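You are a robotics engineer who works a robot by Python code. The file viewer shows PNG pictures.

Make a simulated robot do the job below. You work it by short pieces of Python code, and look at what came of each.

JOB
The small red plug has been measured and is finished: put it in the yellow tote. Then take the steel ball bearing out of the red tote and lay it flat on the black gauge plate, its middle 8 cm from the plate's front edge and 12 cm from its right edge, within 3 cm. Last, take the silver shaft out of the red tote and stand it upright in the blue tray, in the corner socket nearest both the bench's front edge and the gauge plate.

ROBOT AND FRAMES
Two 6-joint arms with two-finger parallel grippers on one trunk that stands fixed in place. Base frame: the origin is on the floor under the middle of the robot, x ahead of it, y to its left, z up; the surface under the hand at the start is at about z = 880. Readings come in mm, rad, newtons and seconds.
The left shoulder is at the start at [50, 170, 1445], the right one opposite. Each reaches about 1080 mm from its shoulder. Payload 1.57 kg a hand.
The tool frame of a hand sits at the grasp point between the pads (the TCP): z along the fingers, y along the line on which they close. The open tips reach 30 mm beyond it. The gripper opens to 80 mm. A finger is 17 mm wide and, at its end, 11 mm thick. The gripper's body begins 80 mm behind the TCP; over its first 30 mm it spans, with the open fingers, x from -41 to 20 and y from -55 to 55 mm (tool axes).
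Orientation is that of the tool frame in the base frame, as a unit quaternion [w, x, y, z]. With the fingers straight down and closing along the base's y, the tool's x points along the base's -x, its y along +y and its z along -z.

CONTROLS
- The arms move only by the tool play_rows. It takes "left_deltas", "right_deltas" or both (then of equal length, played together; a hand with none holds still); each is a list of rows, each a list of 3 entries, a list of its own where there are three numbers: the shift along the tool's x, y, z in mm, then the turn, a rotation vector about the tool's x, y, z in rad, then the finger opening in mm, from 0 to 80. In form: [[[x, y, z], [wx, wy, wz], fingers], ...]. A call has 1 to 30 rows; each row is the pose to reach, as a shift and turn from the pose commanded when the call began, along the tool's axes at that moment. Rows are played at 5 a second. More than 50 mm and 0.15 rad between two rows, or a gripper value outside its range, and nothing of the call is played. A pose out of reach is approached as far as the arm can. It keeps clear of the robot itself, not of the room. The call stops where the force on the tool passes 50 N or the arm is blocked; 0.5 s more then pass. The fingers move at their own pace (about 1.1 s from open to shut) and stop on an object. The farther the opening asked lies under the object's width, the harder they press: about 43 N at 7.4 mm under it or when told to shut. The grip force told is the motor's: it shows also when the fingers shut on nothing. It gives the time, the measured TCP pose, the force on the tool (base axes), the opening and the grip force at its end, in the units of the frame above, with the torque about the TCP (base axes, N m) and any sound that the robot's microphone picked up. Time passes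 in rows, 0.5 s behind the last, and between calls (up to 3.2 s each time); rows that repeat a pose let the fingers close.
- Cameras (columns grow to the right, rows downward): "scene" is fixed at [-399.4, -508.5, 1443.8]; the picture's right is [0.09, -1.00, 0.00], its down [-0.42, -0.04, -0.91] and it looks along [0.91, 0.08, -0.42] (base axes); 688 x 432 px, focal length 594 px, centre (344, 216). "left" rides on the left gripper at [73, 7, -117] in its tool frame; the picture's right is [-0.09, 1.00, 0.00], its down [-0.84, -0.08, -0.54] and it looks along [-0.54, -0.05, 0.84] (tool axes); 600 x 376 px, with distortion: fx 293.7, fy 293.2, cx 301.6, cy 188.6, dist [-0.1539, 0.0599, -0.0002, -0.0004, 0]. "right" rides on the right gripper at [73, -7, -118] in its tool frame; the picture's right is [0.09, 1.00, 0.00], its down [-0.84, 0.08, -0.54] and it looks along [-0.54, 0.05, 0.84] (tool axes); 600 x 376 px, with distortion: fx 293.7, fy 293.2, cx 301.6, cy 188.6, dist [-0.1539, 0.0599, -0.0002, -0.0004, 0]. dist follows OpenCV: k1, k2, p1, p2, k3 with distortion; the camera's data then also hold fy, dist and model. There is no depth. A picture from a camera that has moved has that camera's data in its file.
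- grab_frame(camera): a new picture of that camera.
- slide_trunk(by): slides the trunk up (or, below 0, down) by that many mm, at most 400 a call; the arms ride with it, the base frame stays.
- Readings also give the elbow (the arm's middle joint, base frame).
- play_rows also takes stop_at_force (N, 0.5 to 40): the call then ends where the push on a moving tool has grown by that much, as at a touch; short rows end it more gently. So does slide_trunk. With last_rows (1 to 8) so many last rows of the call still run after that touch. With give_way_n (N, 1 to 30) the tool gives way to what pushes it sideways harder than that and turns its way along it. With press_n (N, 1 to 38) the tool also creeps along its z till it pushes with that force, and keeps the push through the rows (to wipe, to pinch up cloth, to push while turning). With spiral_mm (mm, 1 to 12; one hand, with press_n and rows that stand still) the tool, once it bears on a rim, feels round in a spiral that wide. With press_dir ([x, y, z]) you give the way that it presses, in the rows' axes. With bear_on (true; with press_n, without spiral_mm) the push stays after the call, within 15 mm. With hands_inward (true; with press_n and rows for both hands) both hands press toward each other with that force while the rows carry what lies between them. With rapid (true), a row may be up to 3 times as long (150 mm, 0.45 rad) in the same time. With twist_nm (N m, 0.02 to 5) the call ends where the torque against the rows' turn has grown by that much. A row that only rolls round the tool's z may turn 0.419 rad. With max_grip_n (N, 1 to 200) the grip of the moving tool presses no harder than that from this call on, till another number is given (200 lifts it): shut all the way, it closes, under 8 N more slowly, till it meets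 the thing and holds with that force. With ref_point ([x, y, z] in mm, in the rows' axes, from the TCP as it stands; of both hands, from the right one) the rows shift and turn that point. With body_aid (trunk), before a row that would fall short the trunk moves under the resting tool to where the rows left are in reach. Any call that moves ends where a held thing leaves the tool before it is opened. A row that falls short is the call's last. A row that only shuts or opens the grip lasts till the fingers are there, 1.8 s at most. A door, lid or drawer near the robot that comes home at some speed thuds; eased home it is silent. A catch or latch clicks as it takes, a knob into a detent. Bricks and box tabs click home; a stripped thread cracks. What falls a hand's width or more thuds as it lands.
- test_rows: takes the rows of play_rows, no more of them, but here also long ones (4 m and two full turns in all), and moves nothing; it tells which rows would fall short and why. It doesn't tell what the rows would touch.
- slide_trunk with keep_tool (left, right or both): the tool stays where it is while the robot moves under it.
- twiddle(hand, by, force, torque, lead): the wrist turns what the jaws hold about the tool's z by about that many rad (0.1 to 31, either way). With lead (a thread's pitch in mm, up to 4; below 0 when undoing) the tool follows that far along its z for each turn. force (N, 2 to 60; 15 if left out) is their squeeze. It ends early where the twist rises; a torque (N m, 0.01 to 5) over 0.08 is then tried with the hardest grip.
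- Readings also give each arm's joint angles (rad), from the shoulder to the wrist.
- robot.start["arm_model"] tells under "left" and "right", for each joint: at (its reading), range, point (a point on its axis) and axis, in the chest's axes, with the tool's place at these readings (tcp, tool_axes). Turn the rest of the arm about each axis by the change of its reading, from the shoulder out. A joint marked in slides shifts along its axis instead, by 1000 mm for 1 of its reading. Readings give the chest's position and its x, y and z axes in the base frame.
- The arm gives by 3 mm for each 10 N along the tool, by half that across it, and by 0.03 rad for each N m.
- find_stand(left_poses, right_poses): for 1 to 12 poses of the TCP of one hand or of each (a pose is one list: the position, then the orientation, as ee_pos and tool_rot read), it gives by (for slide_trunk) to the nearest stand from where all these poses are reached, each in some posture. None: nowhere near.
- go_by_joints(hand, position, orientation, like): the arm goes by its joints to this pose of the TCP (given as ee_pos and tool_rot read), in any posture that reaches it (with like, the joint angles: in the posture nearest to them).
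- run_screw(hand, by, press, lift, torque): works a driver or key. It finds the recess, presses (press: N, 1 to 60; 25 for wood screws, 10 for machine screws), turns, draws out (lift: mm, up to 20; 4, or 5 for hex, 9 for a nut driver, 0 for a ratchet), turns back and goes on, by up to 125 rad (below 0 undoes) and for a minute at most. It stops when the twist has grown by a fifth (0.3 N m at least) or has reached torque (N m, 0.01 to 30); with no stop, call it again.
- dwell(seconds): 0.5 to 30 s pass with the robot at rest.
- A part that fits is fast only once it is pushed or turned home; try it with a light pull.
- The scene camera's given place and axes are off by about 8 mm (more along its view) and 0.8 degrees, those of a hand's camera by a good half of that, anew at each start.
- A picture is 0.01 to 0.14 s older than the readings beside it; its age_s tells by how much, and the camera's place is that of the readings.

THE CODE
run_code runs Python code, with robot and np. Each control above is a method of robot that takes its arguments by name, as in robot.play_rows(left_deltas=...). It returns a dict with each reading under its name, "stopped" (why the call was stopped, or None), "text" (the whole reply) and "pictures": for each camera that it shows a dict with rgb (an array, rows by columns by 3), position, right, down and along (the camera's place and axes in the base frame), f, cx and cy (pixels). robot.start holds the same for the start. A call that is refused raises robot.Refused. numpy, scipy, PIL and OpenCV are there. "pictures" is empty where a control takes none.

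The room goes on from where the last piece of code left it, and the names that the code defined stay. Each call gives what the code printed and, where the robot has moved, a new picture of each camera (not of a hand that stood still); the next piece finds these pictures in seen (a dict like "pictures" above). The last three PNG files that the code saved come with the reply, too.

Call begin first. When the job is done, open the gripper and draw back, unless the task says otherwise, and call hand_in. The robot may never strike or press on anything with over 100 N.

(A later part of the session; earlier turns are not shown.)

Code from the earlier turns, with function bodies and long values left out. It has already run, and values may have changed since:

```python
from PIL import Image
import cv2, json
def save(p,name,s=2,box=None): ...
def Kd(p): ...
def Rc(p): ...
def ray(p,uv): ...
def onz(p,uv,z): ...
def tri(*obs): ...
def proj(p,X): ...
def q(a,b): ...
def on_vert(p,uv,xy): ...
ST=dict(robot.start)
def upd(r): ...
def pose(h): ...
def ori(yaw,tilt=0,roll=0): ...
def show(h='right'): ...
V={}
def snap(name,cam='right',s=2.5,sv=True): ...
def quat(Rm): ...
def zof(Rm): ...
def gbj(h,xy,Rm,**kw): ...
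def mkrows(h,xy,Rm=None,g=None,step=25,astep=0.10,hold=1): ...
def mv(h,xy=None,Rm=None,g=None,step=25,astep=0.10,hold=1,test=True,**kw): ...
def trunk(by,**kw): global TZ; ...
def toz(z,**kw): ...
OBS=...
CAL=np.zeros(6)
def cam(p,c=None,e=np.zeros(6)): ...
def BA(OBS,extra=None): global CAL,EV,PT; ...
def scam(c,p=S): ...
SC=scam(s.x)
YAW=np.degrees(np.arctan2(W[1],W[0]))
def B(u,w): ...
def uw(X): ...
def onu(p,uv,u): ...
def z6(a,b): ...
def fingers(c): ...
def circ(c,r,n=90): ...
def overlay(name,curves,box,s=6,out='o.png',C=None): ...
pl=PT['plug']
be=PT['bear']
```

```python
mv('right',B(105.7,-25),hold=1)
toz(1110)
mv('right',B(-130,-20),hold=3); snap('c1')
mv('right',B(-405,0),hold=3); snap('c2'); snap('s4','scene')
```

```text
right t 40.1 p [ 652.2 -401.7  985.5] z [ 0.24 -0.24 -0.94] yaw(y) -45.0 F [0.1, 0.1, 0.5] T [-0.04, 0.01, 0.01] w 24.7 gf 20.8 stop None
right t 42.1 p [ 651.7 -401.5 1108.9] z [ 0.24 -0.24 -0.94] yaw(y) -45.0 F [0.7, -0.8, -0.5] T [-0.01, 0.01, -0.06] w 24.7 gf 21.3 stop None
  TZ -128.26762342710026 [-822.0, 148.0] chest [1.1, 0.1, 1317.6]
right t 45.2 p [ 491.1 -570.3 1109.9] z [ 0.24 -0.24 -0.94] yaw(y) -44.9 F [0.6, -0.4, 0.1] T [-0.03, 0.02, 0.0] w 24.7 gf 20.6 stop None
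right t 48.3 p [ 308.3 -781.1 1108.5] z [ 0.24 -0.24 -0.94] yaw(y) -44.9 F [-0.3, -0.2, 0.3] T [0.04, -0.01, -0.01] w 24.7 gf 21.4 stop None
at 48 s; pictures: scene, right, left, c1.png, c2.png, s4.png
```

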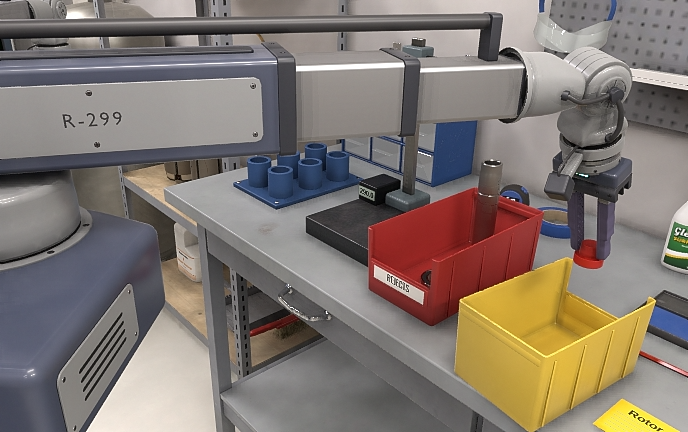

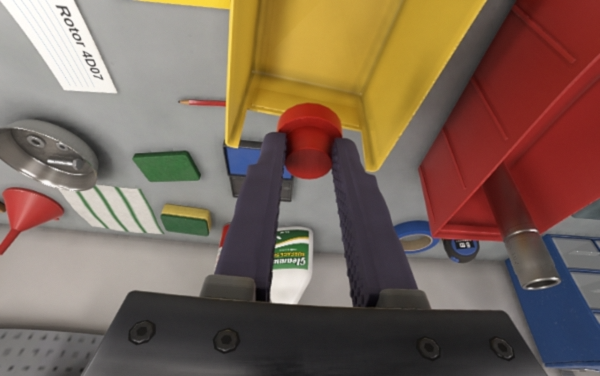

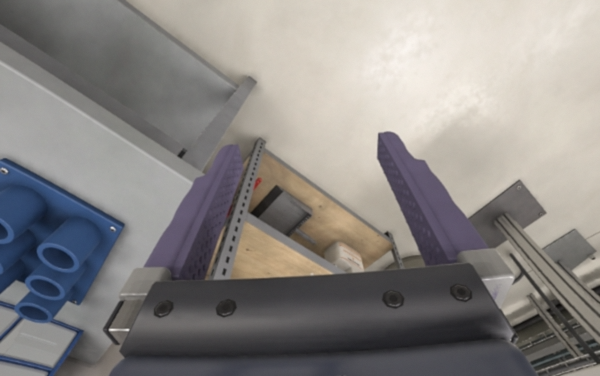

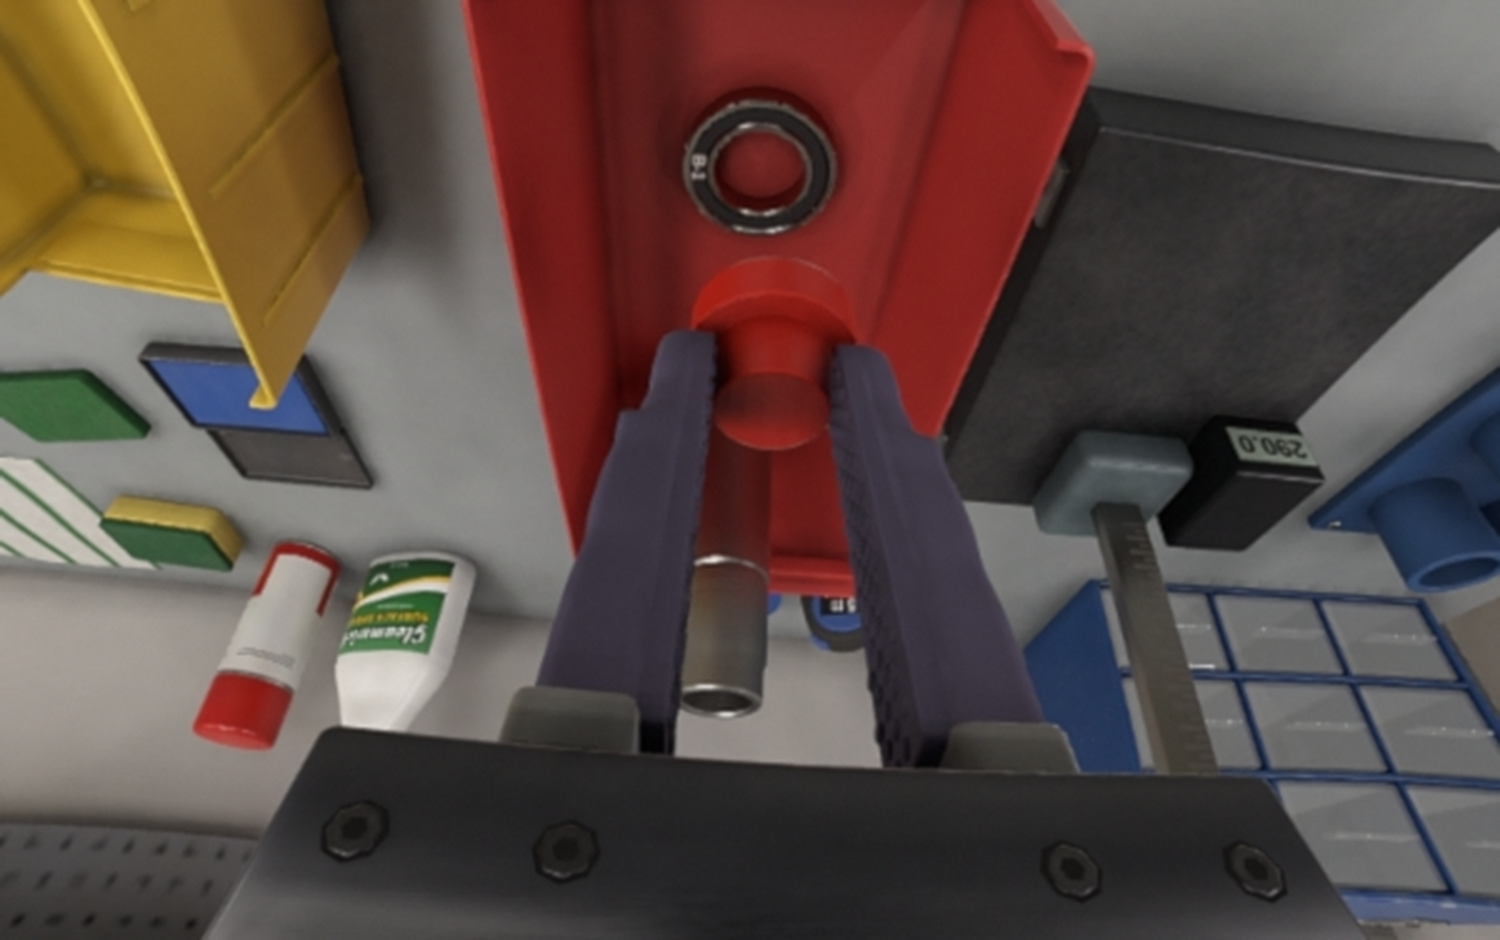

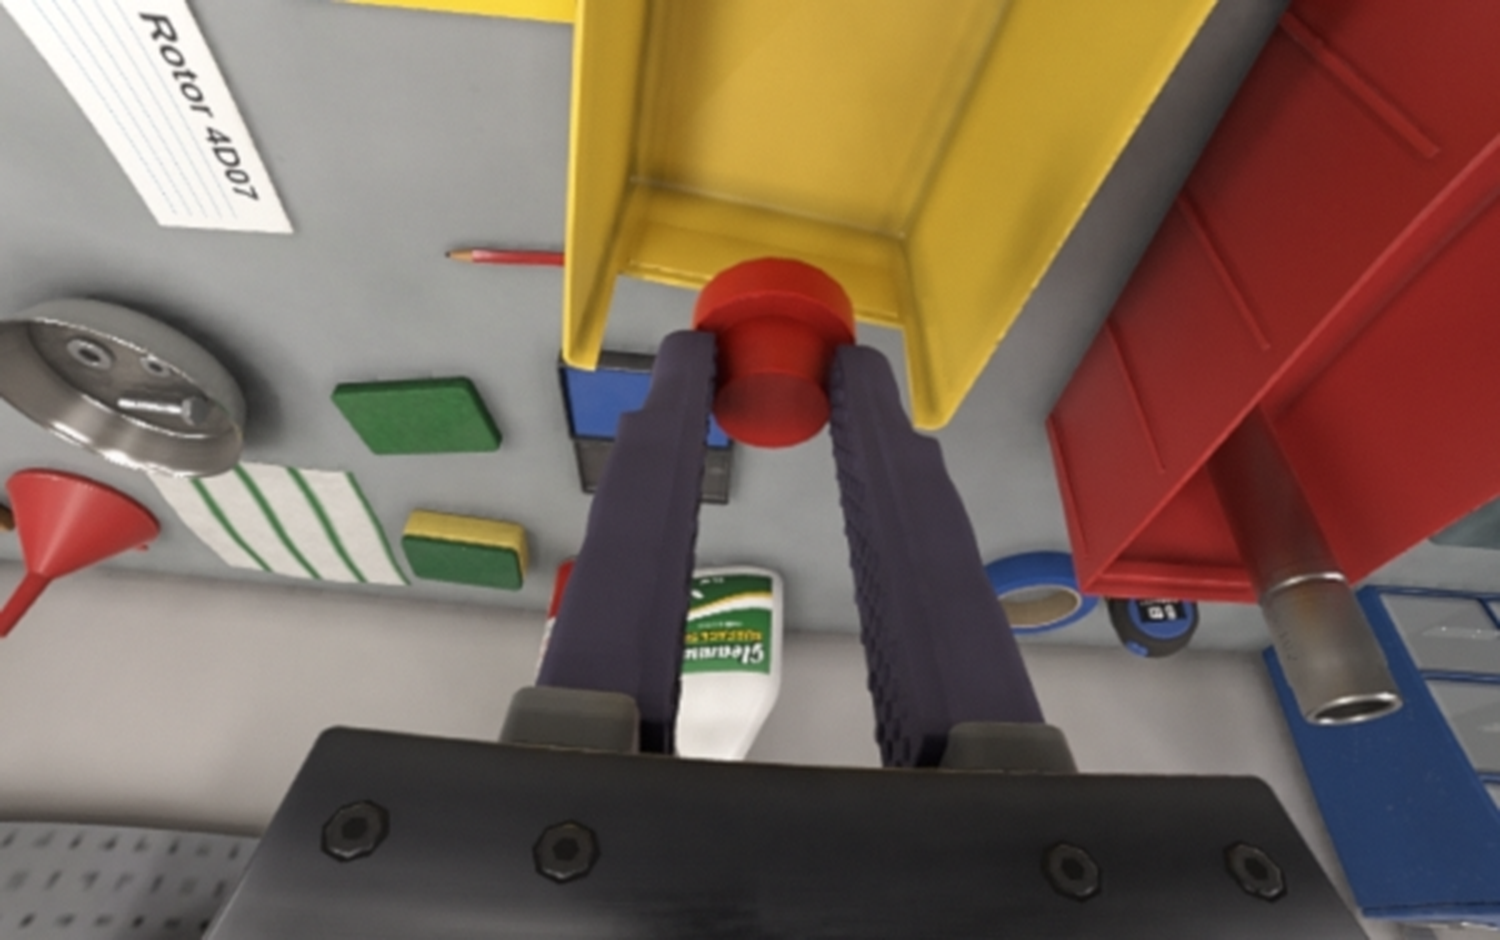

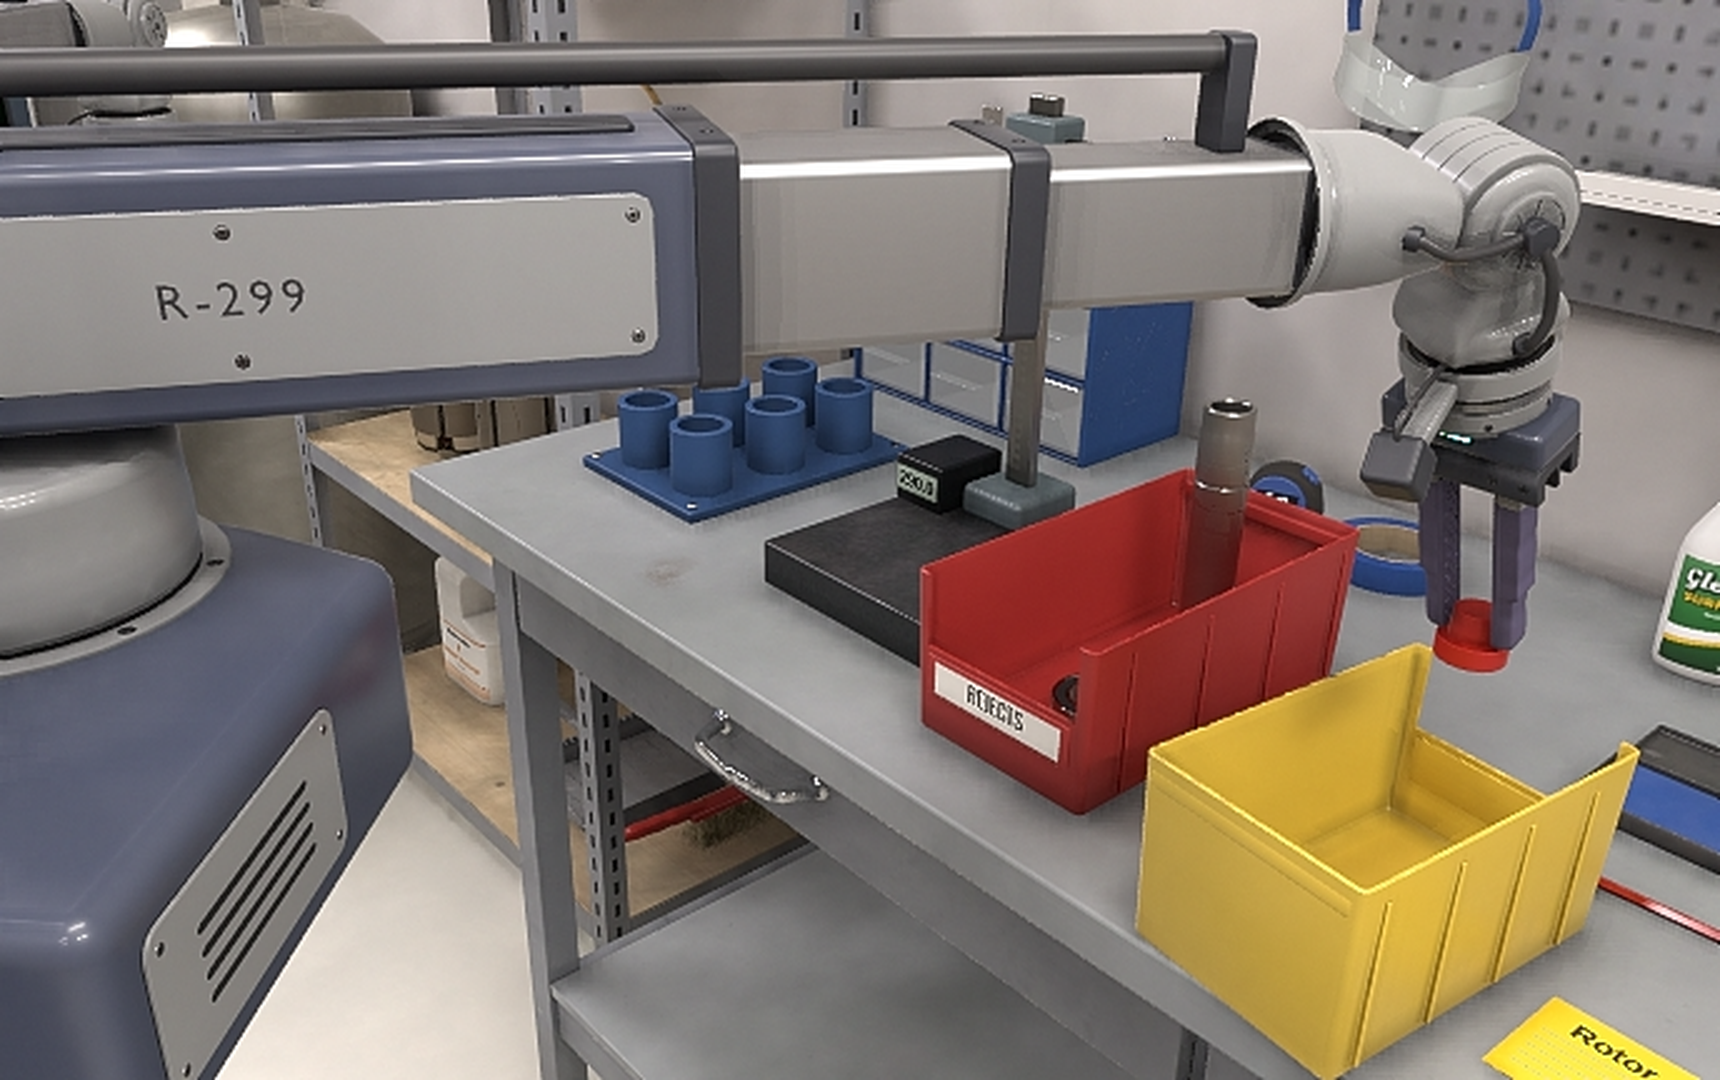

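```python
OBS['bear'].update(c1=(759,166))
OBS['shaft'].update(c1=(721,700),c2=(1354,709))
OBS['yBL'].update(c1=(275,408),c2=(942,428))
OBS['yBR']=dict(a1=(190,372),a2=(8,468),c2=(567,364))
OBS['rBR']=dict(a1=(665,602),c2=(1084,592))
OBS['rFL'].update(c1=(1092,55))
OBS['plug'].update(b3=(772,407))
BA(OBS,fingers)
for n in PT: print(n,uw(PT[n]))
print('yFL',uw(onz(cam('a2'),q(150,87),1006)),uw(onz(SC,q(1150,750),1006)))
print('yFR',uw(onz(SC,q(1363,895),1006)),'yBR',uw(onz(SC,q(1636,750),1006)),'yBL',uw(onz(SC,q(1426,648),1006)))
print('floor back',uw(onz(cam('c2'),q(634,180),884)),uw(onz(cam('c2'),q(902,238),884)))
print('left wall',uw(onz(cam('c2'),q(1218,2),1007)),'right wall',uw(onz(cam('c2'),q(576,2),1007)))
print('red front wall top',uw(tri((cam('a1'),q(970,97)),(cam('a2'),q(690,215)),(cam('b1'),q(365,195)))[0]))
```

```text
cal [-2.62  2.62  2.31] [-0.72 -0.29 -0.21] sd [0.78 0.85 1.27] [0.12 0.08 0.09] rms 0.7182678676379698
sFR [ 860.7 -270.3  893.5] [0.8 0.8 1.5] [0.2, 0.1, 0.3, 0.2, 0.2, 0.4, 0.1, 0.1, 0.3]
sFL [ 978.2 -152.9  893.8] [1.1 0.8 1.9] [0.3, 0.3, 0.2, 0.4, 0.2, 0.2, 0.3, 0.1, 0.1]
sBR [1042.7 -451.8  892.7] [2.  1.1 2.3] [0.1, 0.0, 0.4, 0.2, 0.2]
sock1 [ 914.2 -269.6  954.2] [0.8 0.8 1.5] [0.4, 0.1, 0.1, 0.1, 0.3, 0.1]
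sock2 [ 976.2 -205.9  955.2] [1.2 0.8 1.8] [0.4, 1.2, 0.8, 0.8, 0.1, 0.5, 1.9, 0.2]
plug [ 697.2 -447.7  948.1] [0.8 0.8 1.3] [0.3, 0.8, 0.8, 0.7, 0.2, 0.5, 0.5, 0.6, 0.5, 0.1]
shaft [ 620.9 -705.2 1093.9] [1.  0.9 1.3] [0.5, 0.1, 0.5, 0.4, 1.0, 0.2]
bear [ 537.8 -622.   892.7] [1.4 1.1 3.3] [0.4, 0.5, 0.7]
pFL [ 735.4 -354.6  916.8] [0.8 0.8 1.4] [0.5, 0.1, 1.0, 0.3, 0.8, 0.6, 0.1, 0.6, 1.2]
pFR [ 595.5 -495.8  916.1] [0.8 1.2 1.8] [1.3, 1.2, 0.2, 0.3]
pBR [ 775.6 -674.8  919.3] [1.  1.2 1.5] [0.2, 0.4, 0.7, 0.3, 0.2, 0.1, 0.1, 0.2]
brk [ 772.1 -369.5  884.4] [0.8 1.  1.8] [0.1, 0.2, 0.4, 0.3, 0.4, 1.3, 0.4]
rFL [ 515.6 -490.5 1006.3] [1.2 1.1 2.8] [0.9, 0.2, 0.2]
rFR [ 406.7 -601.9 1004.2] [0.9 1.1 1.8] [0.3, 0.5, 0.1, 0.4]
rBL [ 722.9 -696.3 1006.7] [1.1 1.1 1.5] [0.9, 0.6, 0.3, 0.1]
bench [954.3  34.6 876.9] [1.8 1.8 3.5] [0.1, 0.2, 0.2, 0.1]
yBL [ 439.6 -802.9 1006.5] [1.  1.1 1.4] [0.5, 0.2, 0.2, 0.8, 0.3, 0.4]
yBR [ 326.7 -898.6 1000.9] [1.1 2.  1.9] [1.0, 0.6, 0.2]
rBR [ 612.8 -807.4 1006.7] [2.  1.4 1.9] [0.5, 0.4]
sFR [347.3  29.9 893.5]
sFL [513.4  30.6 893.8]
sBR [346.5 286.9 892.7]
sock1 [385.5  67.4 954.2]
sock2 [474.3  66.6 955.2]
plug [106.1  38.6 948.1]
shaft [-130.5  165.6 1093.9]
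bear [-129.8   48.1  892.7]
pFL [199.2   0.2 916.8]
pFR [  0.4   0.2 916.1]
pBR [  0.  254.1 919.3]
brk [214.4  36.8 884.4]
rFL [ -52.1  -60.3 1006.3]
rFR [-207.8  -59.3 1004.2]
rBL [ -52.3  231.8 1006.7]
bench [ 629.8 -118.2  876.9]
yBL [-327.4  105.6 1006.5]
yBR [-474.9   92.8 1000.9]
rBR [-208.7  231.8 1006.7]
yFL [-296.5 -122.  1006. ] [-298.7 -118.6 1006. ]
yFR [-442.5 -139.9 1006. ] yBR [-468.    91.1 1006. ] yBL [-331.9  108.1 1006. ]
floor back [-466.6   84.6  884. ] [-333.8  103.1  884. ]
left wall [-305.3  -57.1 1007. ] right wall [-457.7  -39.7 1007. ]
red front wall top [-61.1 -59.2 926.7]
at 48 s; pictures: none, as the robot has not moved
```

```python
mv('right',B(-393,38),ori(YAW-7.5,20),hold=2)
toz(1020)
toz(965,stop_at_force=5)
snap('c3'); snap('s4','scene',sv=False); save(V['s4'],'s4.png',4,(430,130,688,432))
```

```text
right t 49.2 p [ 344.4 -799.2 1108.3] z [ 0.21 -0.27 -0.94] yaw(y) -52.1 F [-0.4, -0.2, -0.1] T [-0.03, 0.04, 0.03] w 24.7 gf 20.8 stop None
right t 50.8 p [ 344.3 -798.7 1019. ] z [ 0.2  -0.26 -0.94] yaw(y) -52.0 F [0.4, -0.1, 0.0] T [0.01, 0.03, 0.01] w 24.7 gf 21.4 stop None
  TZ -218.26762342710026 [-732.0, 238.0] chest [-0.2, -1.2, 1227.4]
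right t 55.1 p [ 345.2 -798.9  964.3] z [ 0.21 -0.26 -0.94] yaw(y) -52.0 F [0.6, 0.5, -0.1] T [0.0, -0.02, 0.0] w 24.7 gf 21.1 stop None
  TZ -273.26762342710026 [-677.0, 293.0] chest [-0.1, -0.4, 1171.9]
at 55 s; pictures: scene, right, left, c3.png, s4.png
```

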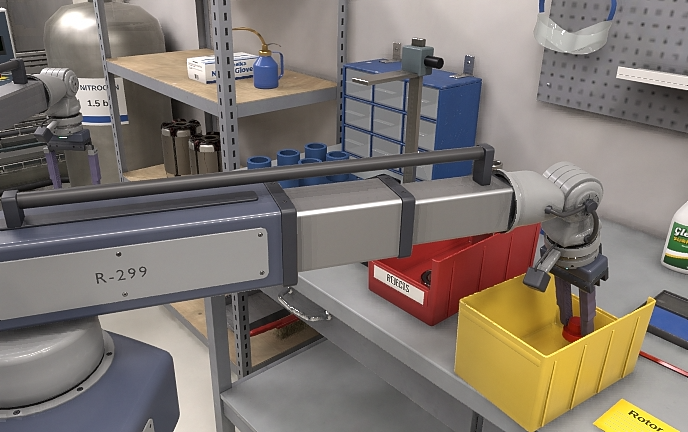

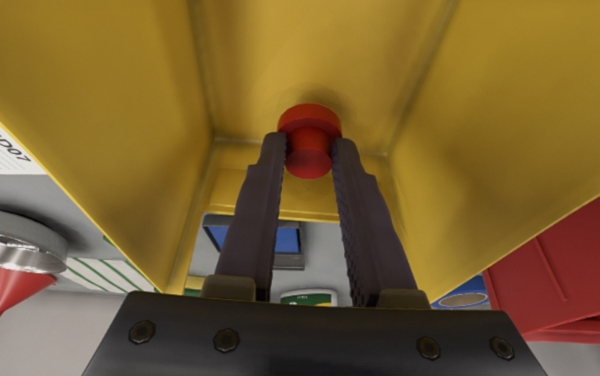

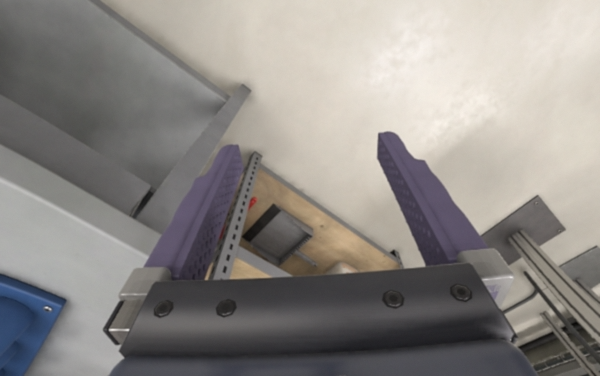

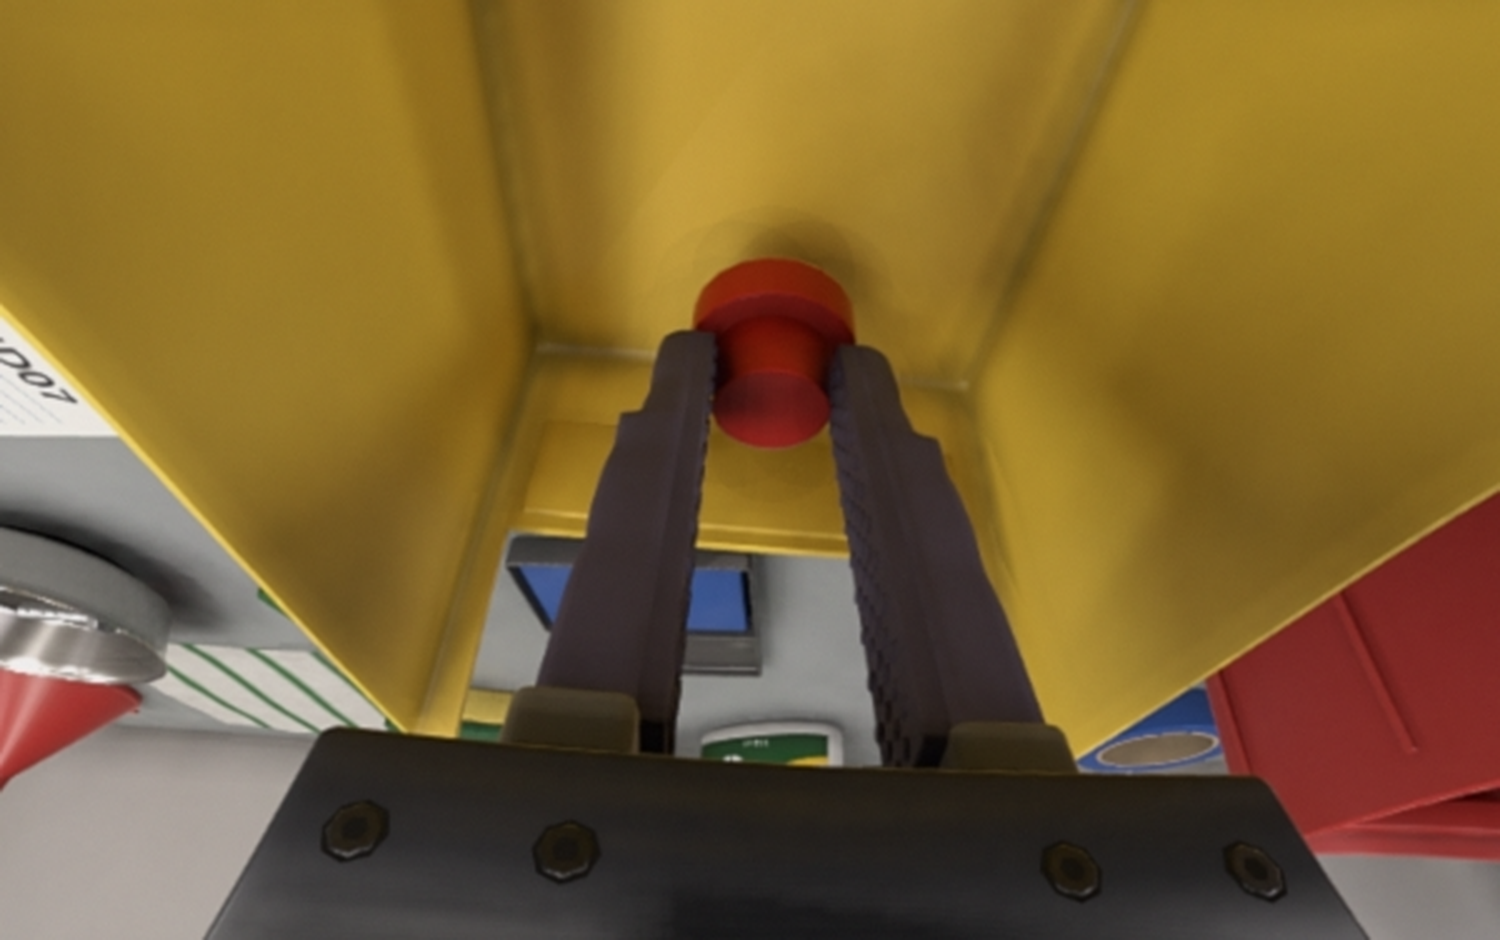

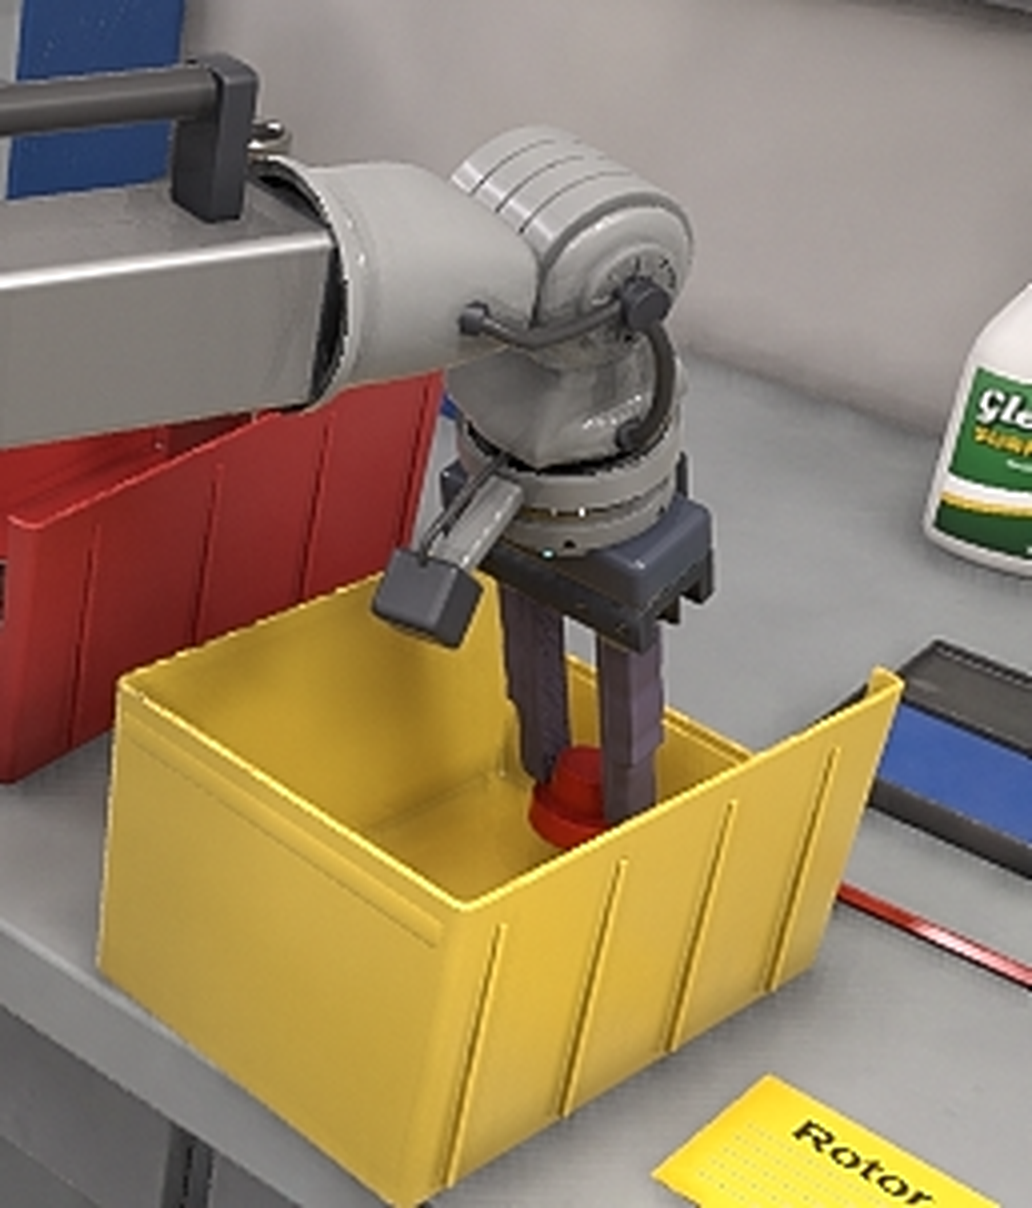

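```python
r=toz(922,stop_at_force=3); print(r['text'])
snap('c4',sv=False); snap('s4','scene',sv=False); save(V['s4'],'s4.png',4,(430,130,688,432))
```

```text
right t 58.0 p [ 345.3 -798.1  929.6] z [ 0.21 -0.27 -0.94] yaw(y) -52.0 F [-0.3, 1.2, 4.4] T [-0.06, 0.01, -0.01] w 24.7 gf 21.1 stop the force on the tool changed by as much as was asked; the commanded pose is now the measured one
  TZ -308.26762342710026 [-642.0, 328.0] chest [-0.8, -0.4, 1136.3]
t: 58.0
left_ee_pos: [792.9, 169.0, 916.9]
left_tool_rot: [0.0, -0.001, 1.0, 0.001]
left_ft_force: [0.9, 0.7, 0.0]
left_wrist_torque: [0.0, 0.0, 0.0]
left_grip_width: 80.1
left_gripper_force: 0.0
left_joint angles: [-0.002, 0.0, 0.162, 0.182, 0.0, -1.571, 0.002]
left_elbow: [693.6, 169.6, 1135.7]
right_ee_pos: [345.3, -798.1, 929.6]
right_tool_rot: [0.155, 0.432, 0.885, -0.076]
right_ft_force: [-0.3, 1.2, 4.4]
right_wrist_torque: [-0.06, 0.01, -0.01]
right_grip_width: 24.7
right_gripper_force: 21.1
right_joint angles: [1.159, 0.0, 0.11, 0.11, 0.089, -1.237, -0.267]
right_elbow: [253.6, -646.7, 1138.3]
trunk travel left (down, up): [-642.0, 328.0]
chest position: [-0.8, -0.4, 1136.3]
chest axes: [[1.0, 0.0, -0.0001], [0.0, 1.0, 0.0004], [0.0001, -0.0004, 1.0]]
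stopped: the force on the tool changed by as much as was asked; the commanded pose is now the measured one
at 58 s; pictures: scene, right, left, s4.png
```

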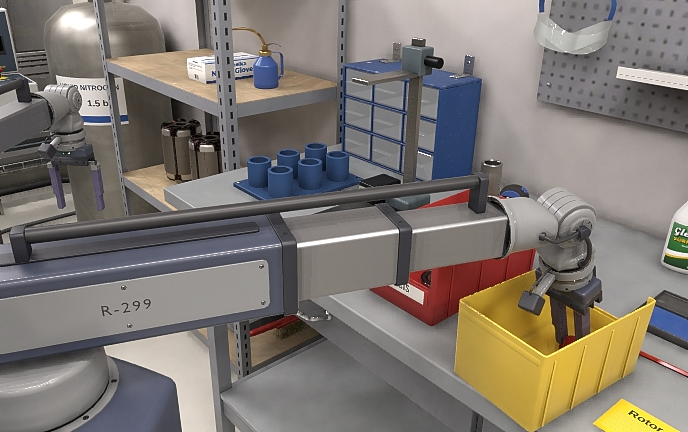

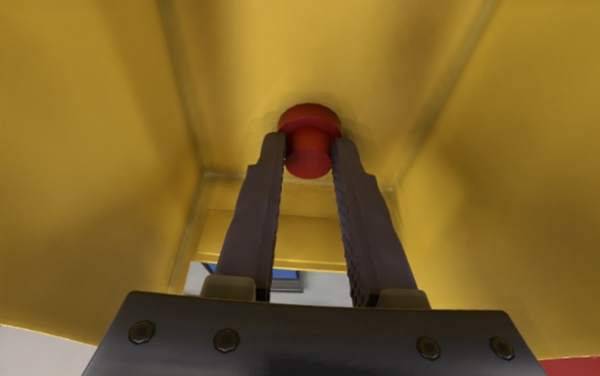

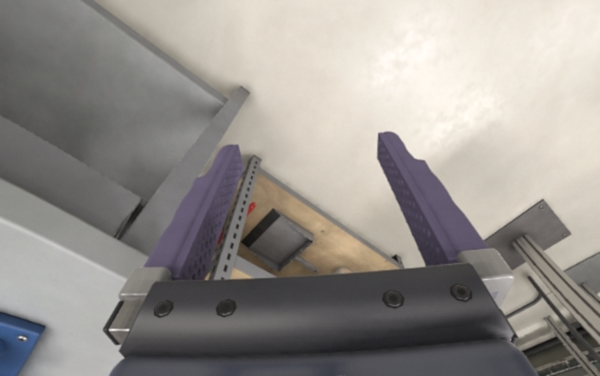

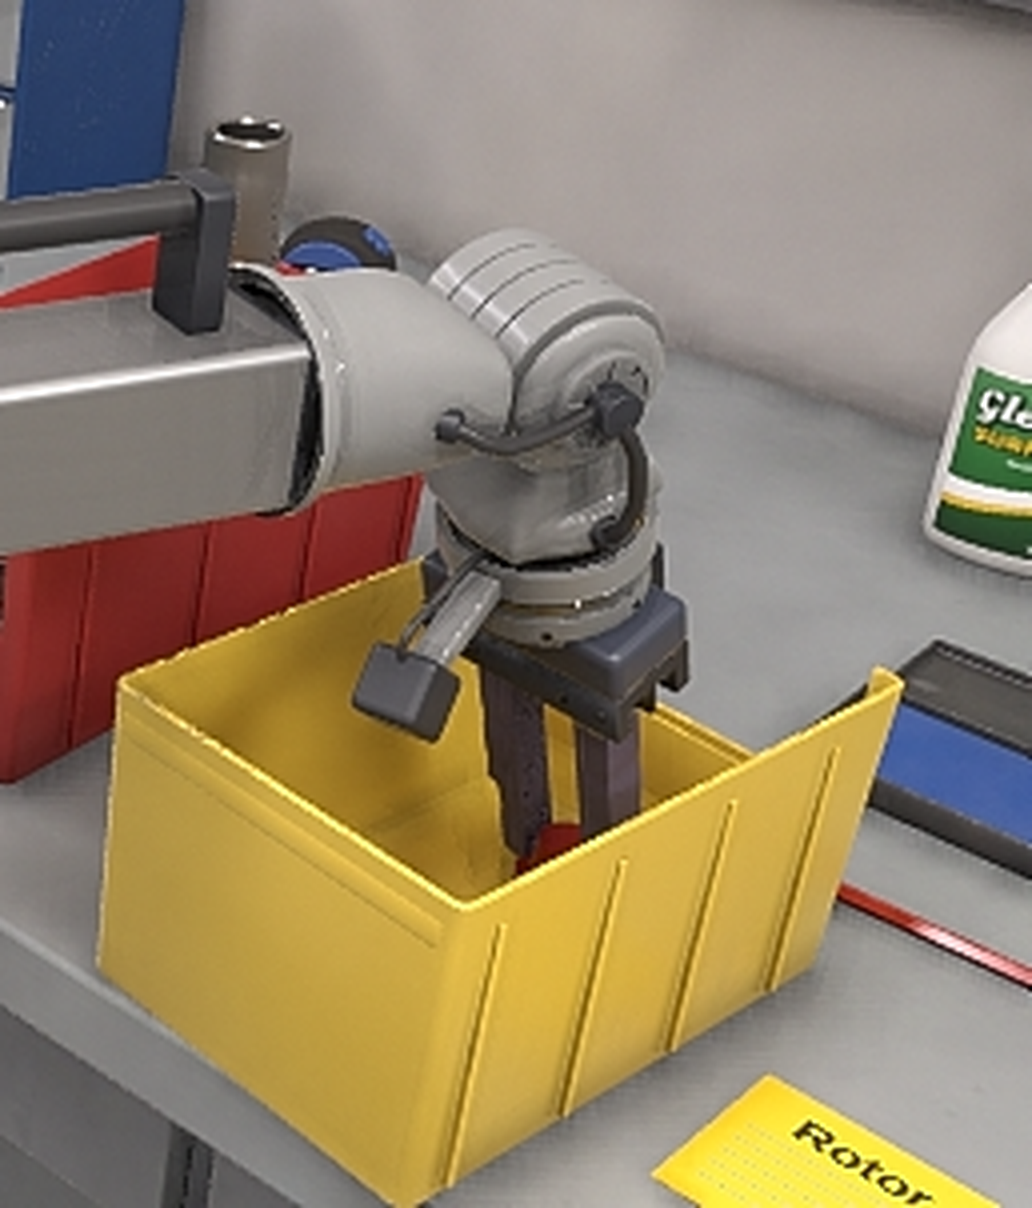

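```python
mv('right',g=50,hold=3,test=False)
toz(1090); snap('c5')
gbj('right',B(-370,30),ori(YAW,20))
mv('right',B(-130,20),g=80,hold=3); snap('d1')
```

```text
right t 59.9 p [ 344.  -798.5  928.5] z [ 0.21 -0.27 -0.94] yaw(y) -52.2 F [-0.1, 0.3, 0.1] T [0.02, 0.03, 0.0] w 50.0 gf 0.1 stop None
right t 62.3 p [ 343.9 -797.8 1089.2] z [ 0.21 -0.27 -0.94] yaw(y) -52.1 F [-0.8, 0.2, -0.1] T [-0.01, 0.04, 0.03] w 50.0 gf 0.1 stop None
  TZ -148.26762342710026 [-802.0, 168.0] chest [1.1, -0.7, 1295.9]
right t 63.1 p [ 356.1 -779.6 1088.6] z [ 0.24 -0.24 -0.94] yaw(y) -44.8 F [0.2, -0.5, -0.6] T [0.01, 0.0, -0.05] w 50.0 gf 0.0 stop None
right t 66.0 p [ 518.6 -602.7 1089. ] z [ 0.24 -0.24 -0.94] yaw(y) -44.8 F [0.8, 0.1, -0.6] T [-0.02, 0.0, -0.01] w 79.8 gf 0.1 stop None
at 66 s; pictures: scene, right, left, c5.png, d1.png
```

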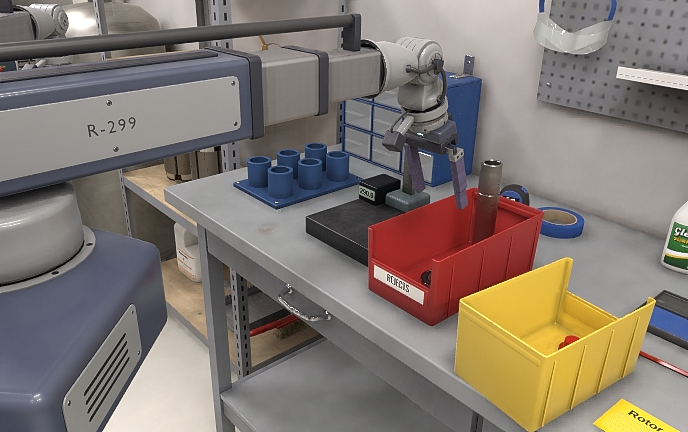

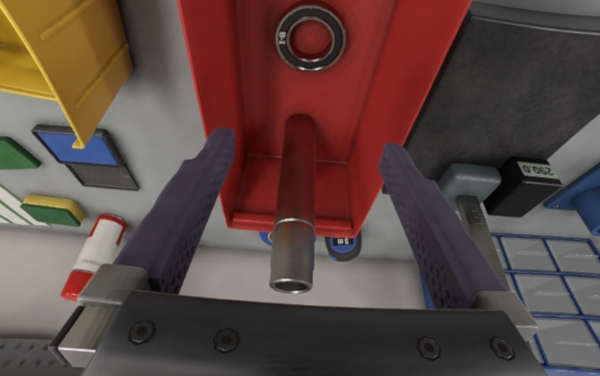

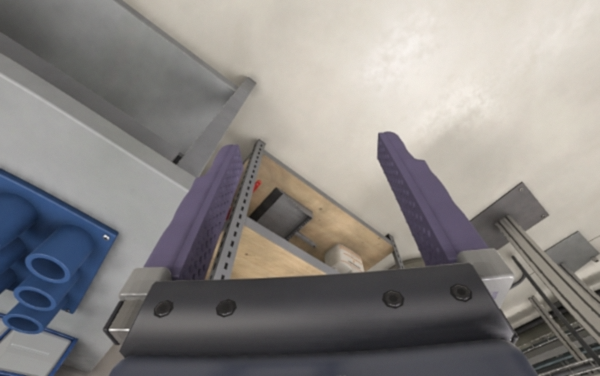

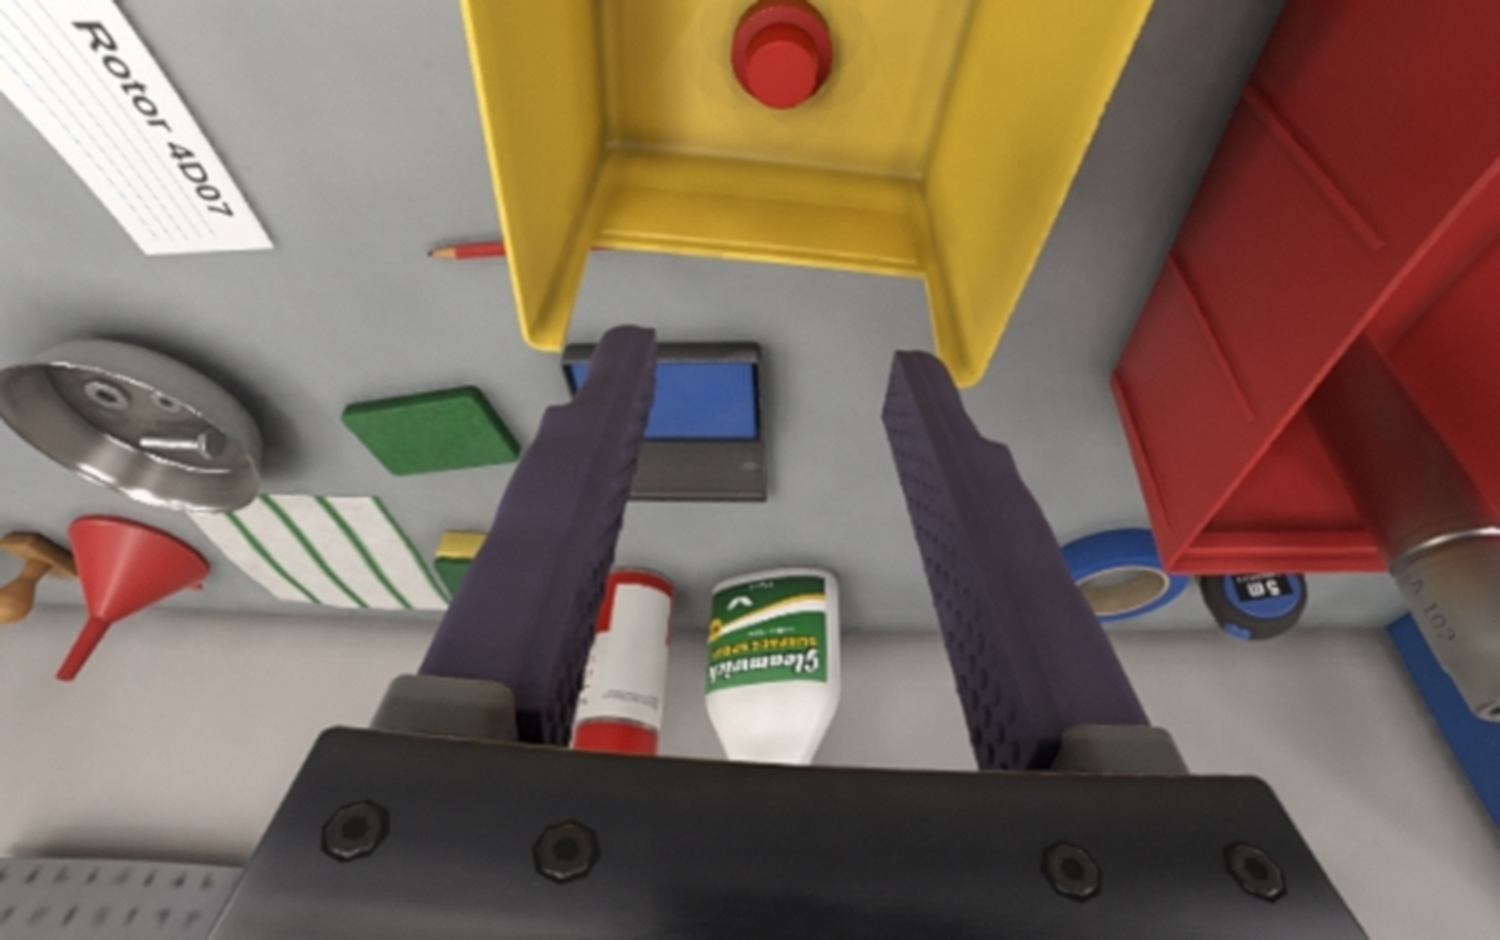

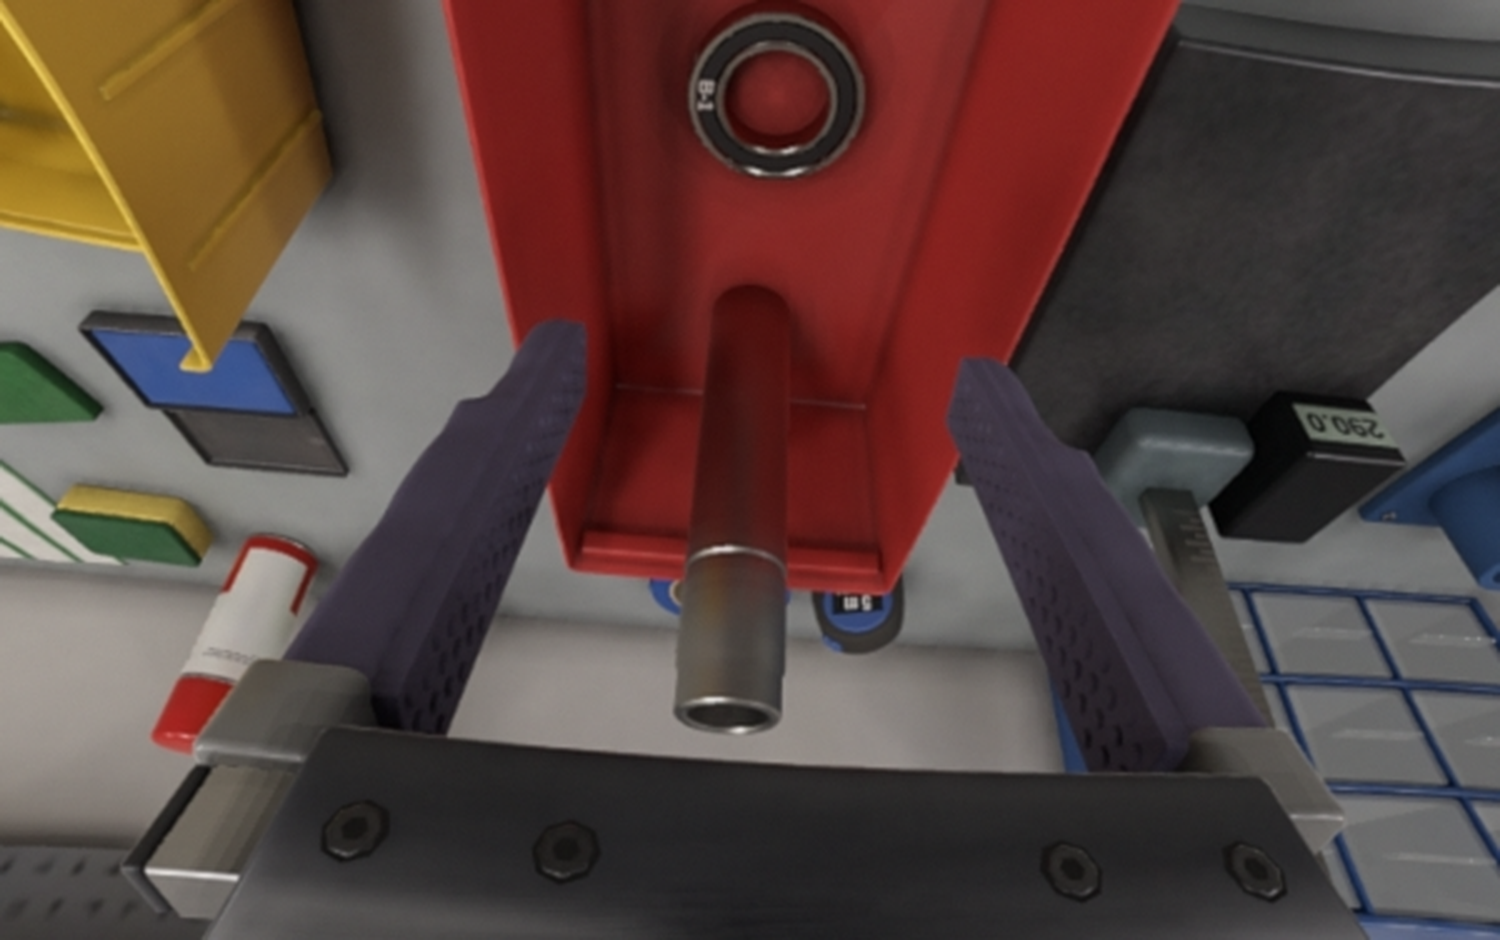

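```python
# size of the hand camera's box from the scene view in the yellow tote
cp=V['c4']['position']
for nm,(a,b) in dict(low=(435,741),left=(353,705),top=(372,645),right=(458,680)).items():
    o,v=ray(SC,(430+a/4-.4,130+b/4-.4)); X=o+v*((cp-o)@v); print(nm,(X-cp).round(1))
mv('right',B(-130,20),ori(YAW,25),hold=1)
toz(1000,stop_at_force=5)
mv('right',B(-130,25),hold=3); snap('d2')
snap('s5','scene',sv=False); save(V['s5'],'s5.png',4,(320,90,580,350))
```

```text
low [-3.9 -6.  -3.2]
left [ 6.5 18.9  2.1]
top [15.5 13.6 19.8]
right [  5.  -12.5  14.8]
right t 66.7 p [ 518.  -603.  1095.9] z [ 0.3  -0.3  -0.91] yaw(y) -44.9 F [0.1, 0.6, -0.3] T [0.0, 0.0, 0.0] w 79.8 gf 0.0 stop None
right t 73.4 p [ 519.2 -603.3  999.9] z [ 0.3  -0.3  -0.91] yaw(y) -44.8 F [-0.6, 0.2, -0.2] T [0.01, 0.0, 0.01] w 79.8 gf 0.1 stop None
  TZ -245.61228685193691 [-705.0, 265.0] chest [-0.2, -0.7, 1200.0]
right t 74.3 p [ 521.8 -606.   999.6] z [ 0.3  -0.3  -0.91] yaw(y) -44.8 F [-0.3, 0.4, 0.4] T [0.03, 0.0, 0.02] w 79.8 gf 0.0 stop None
at 74 s; pictures: scene, right, left, d2.png, s5.png
```

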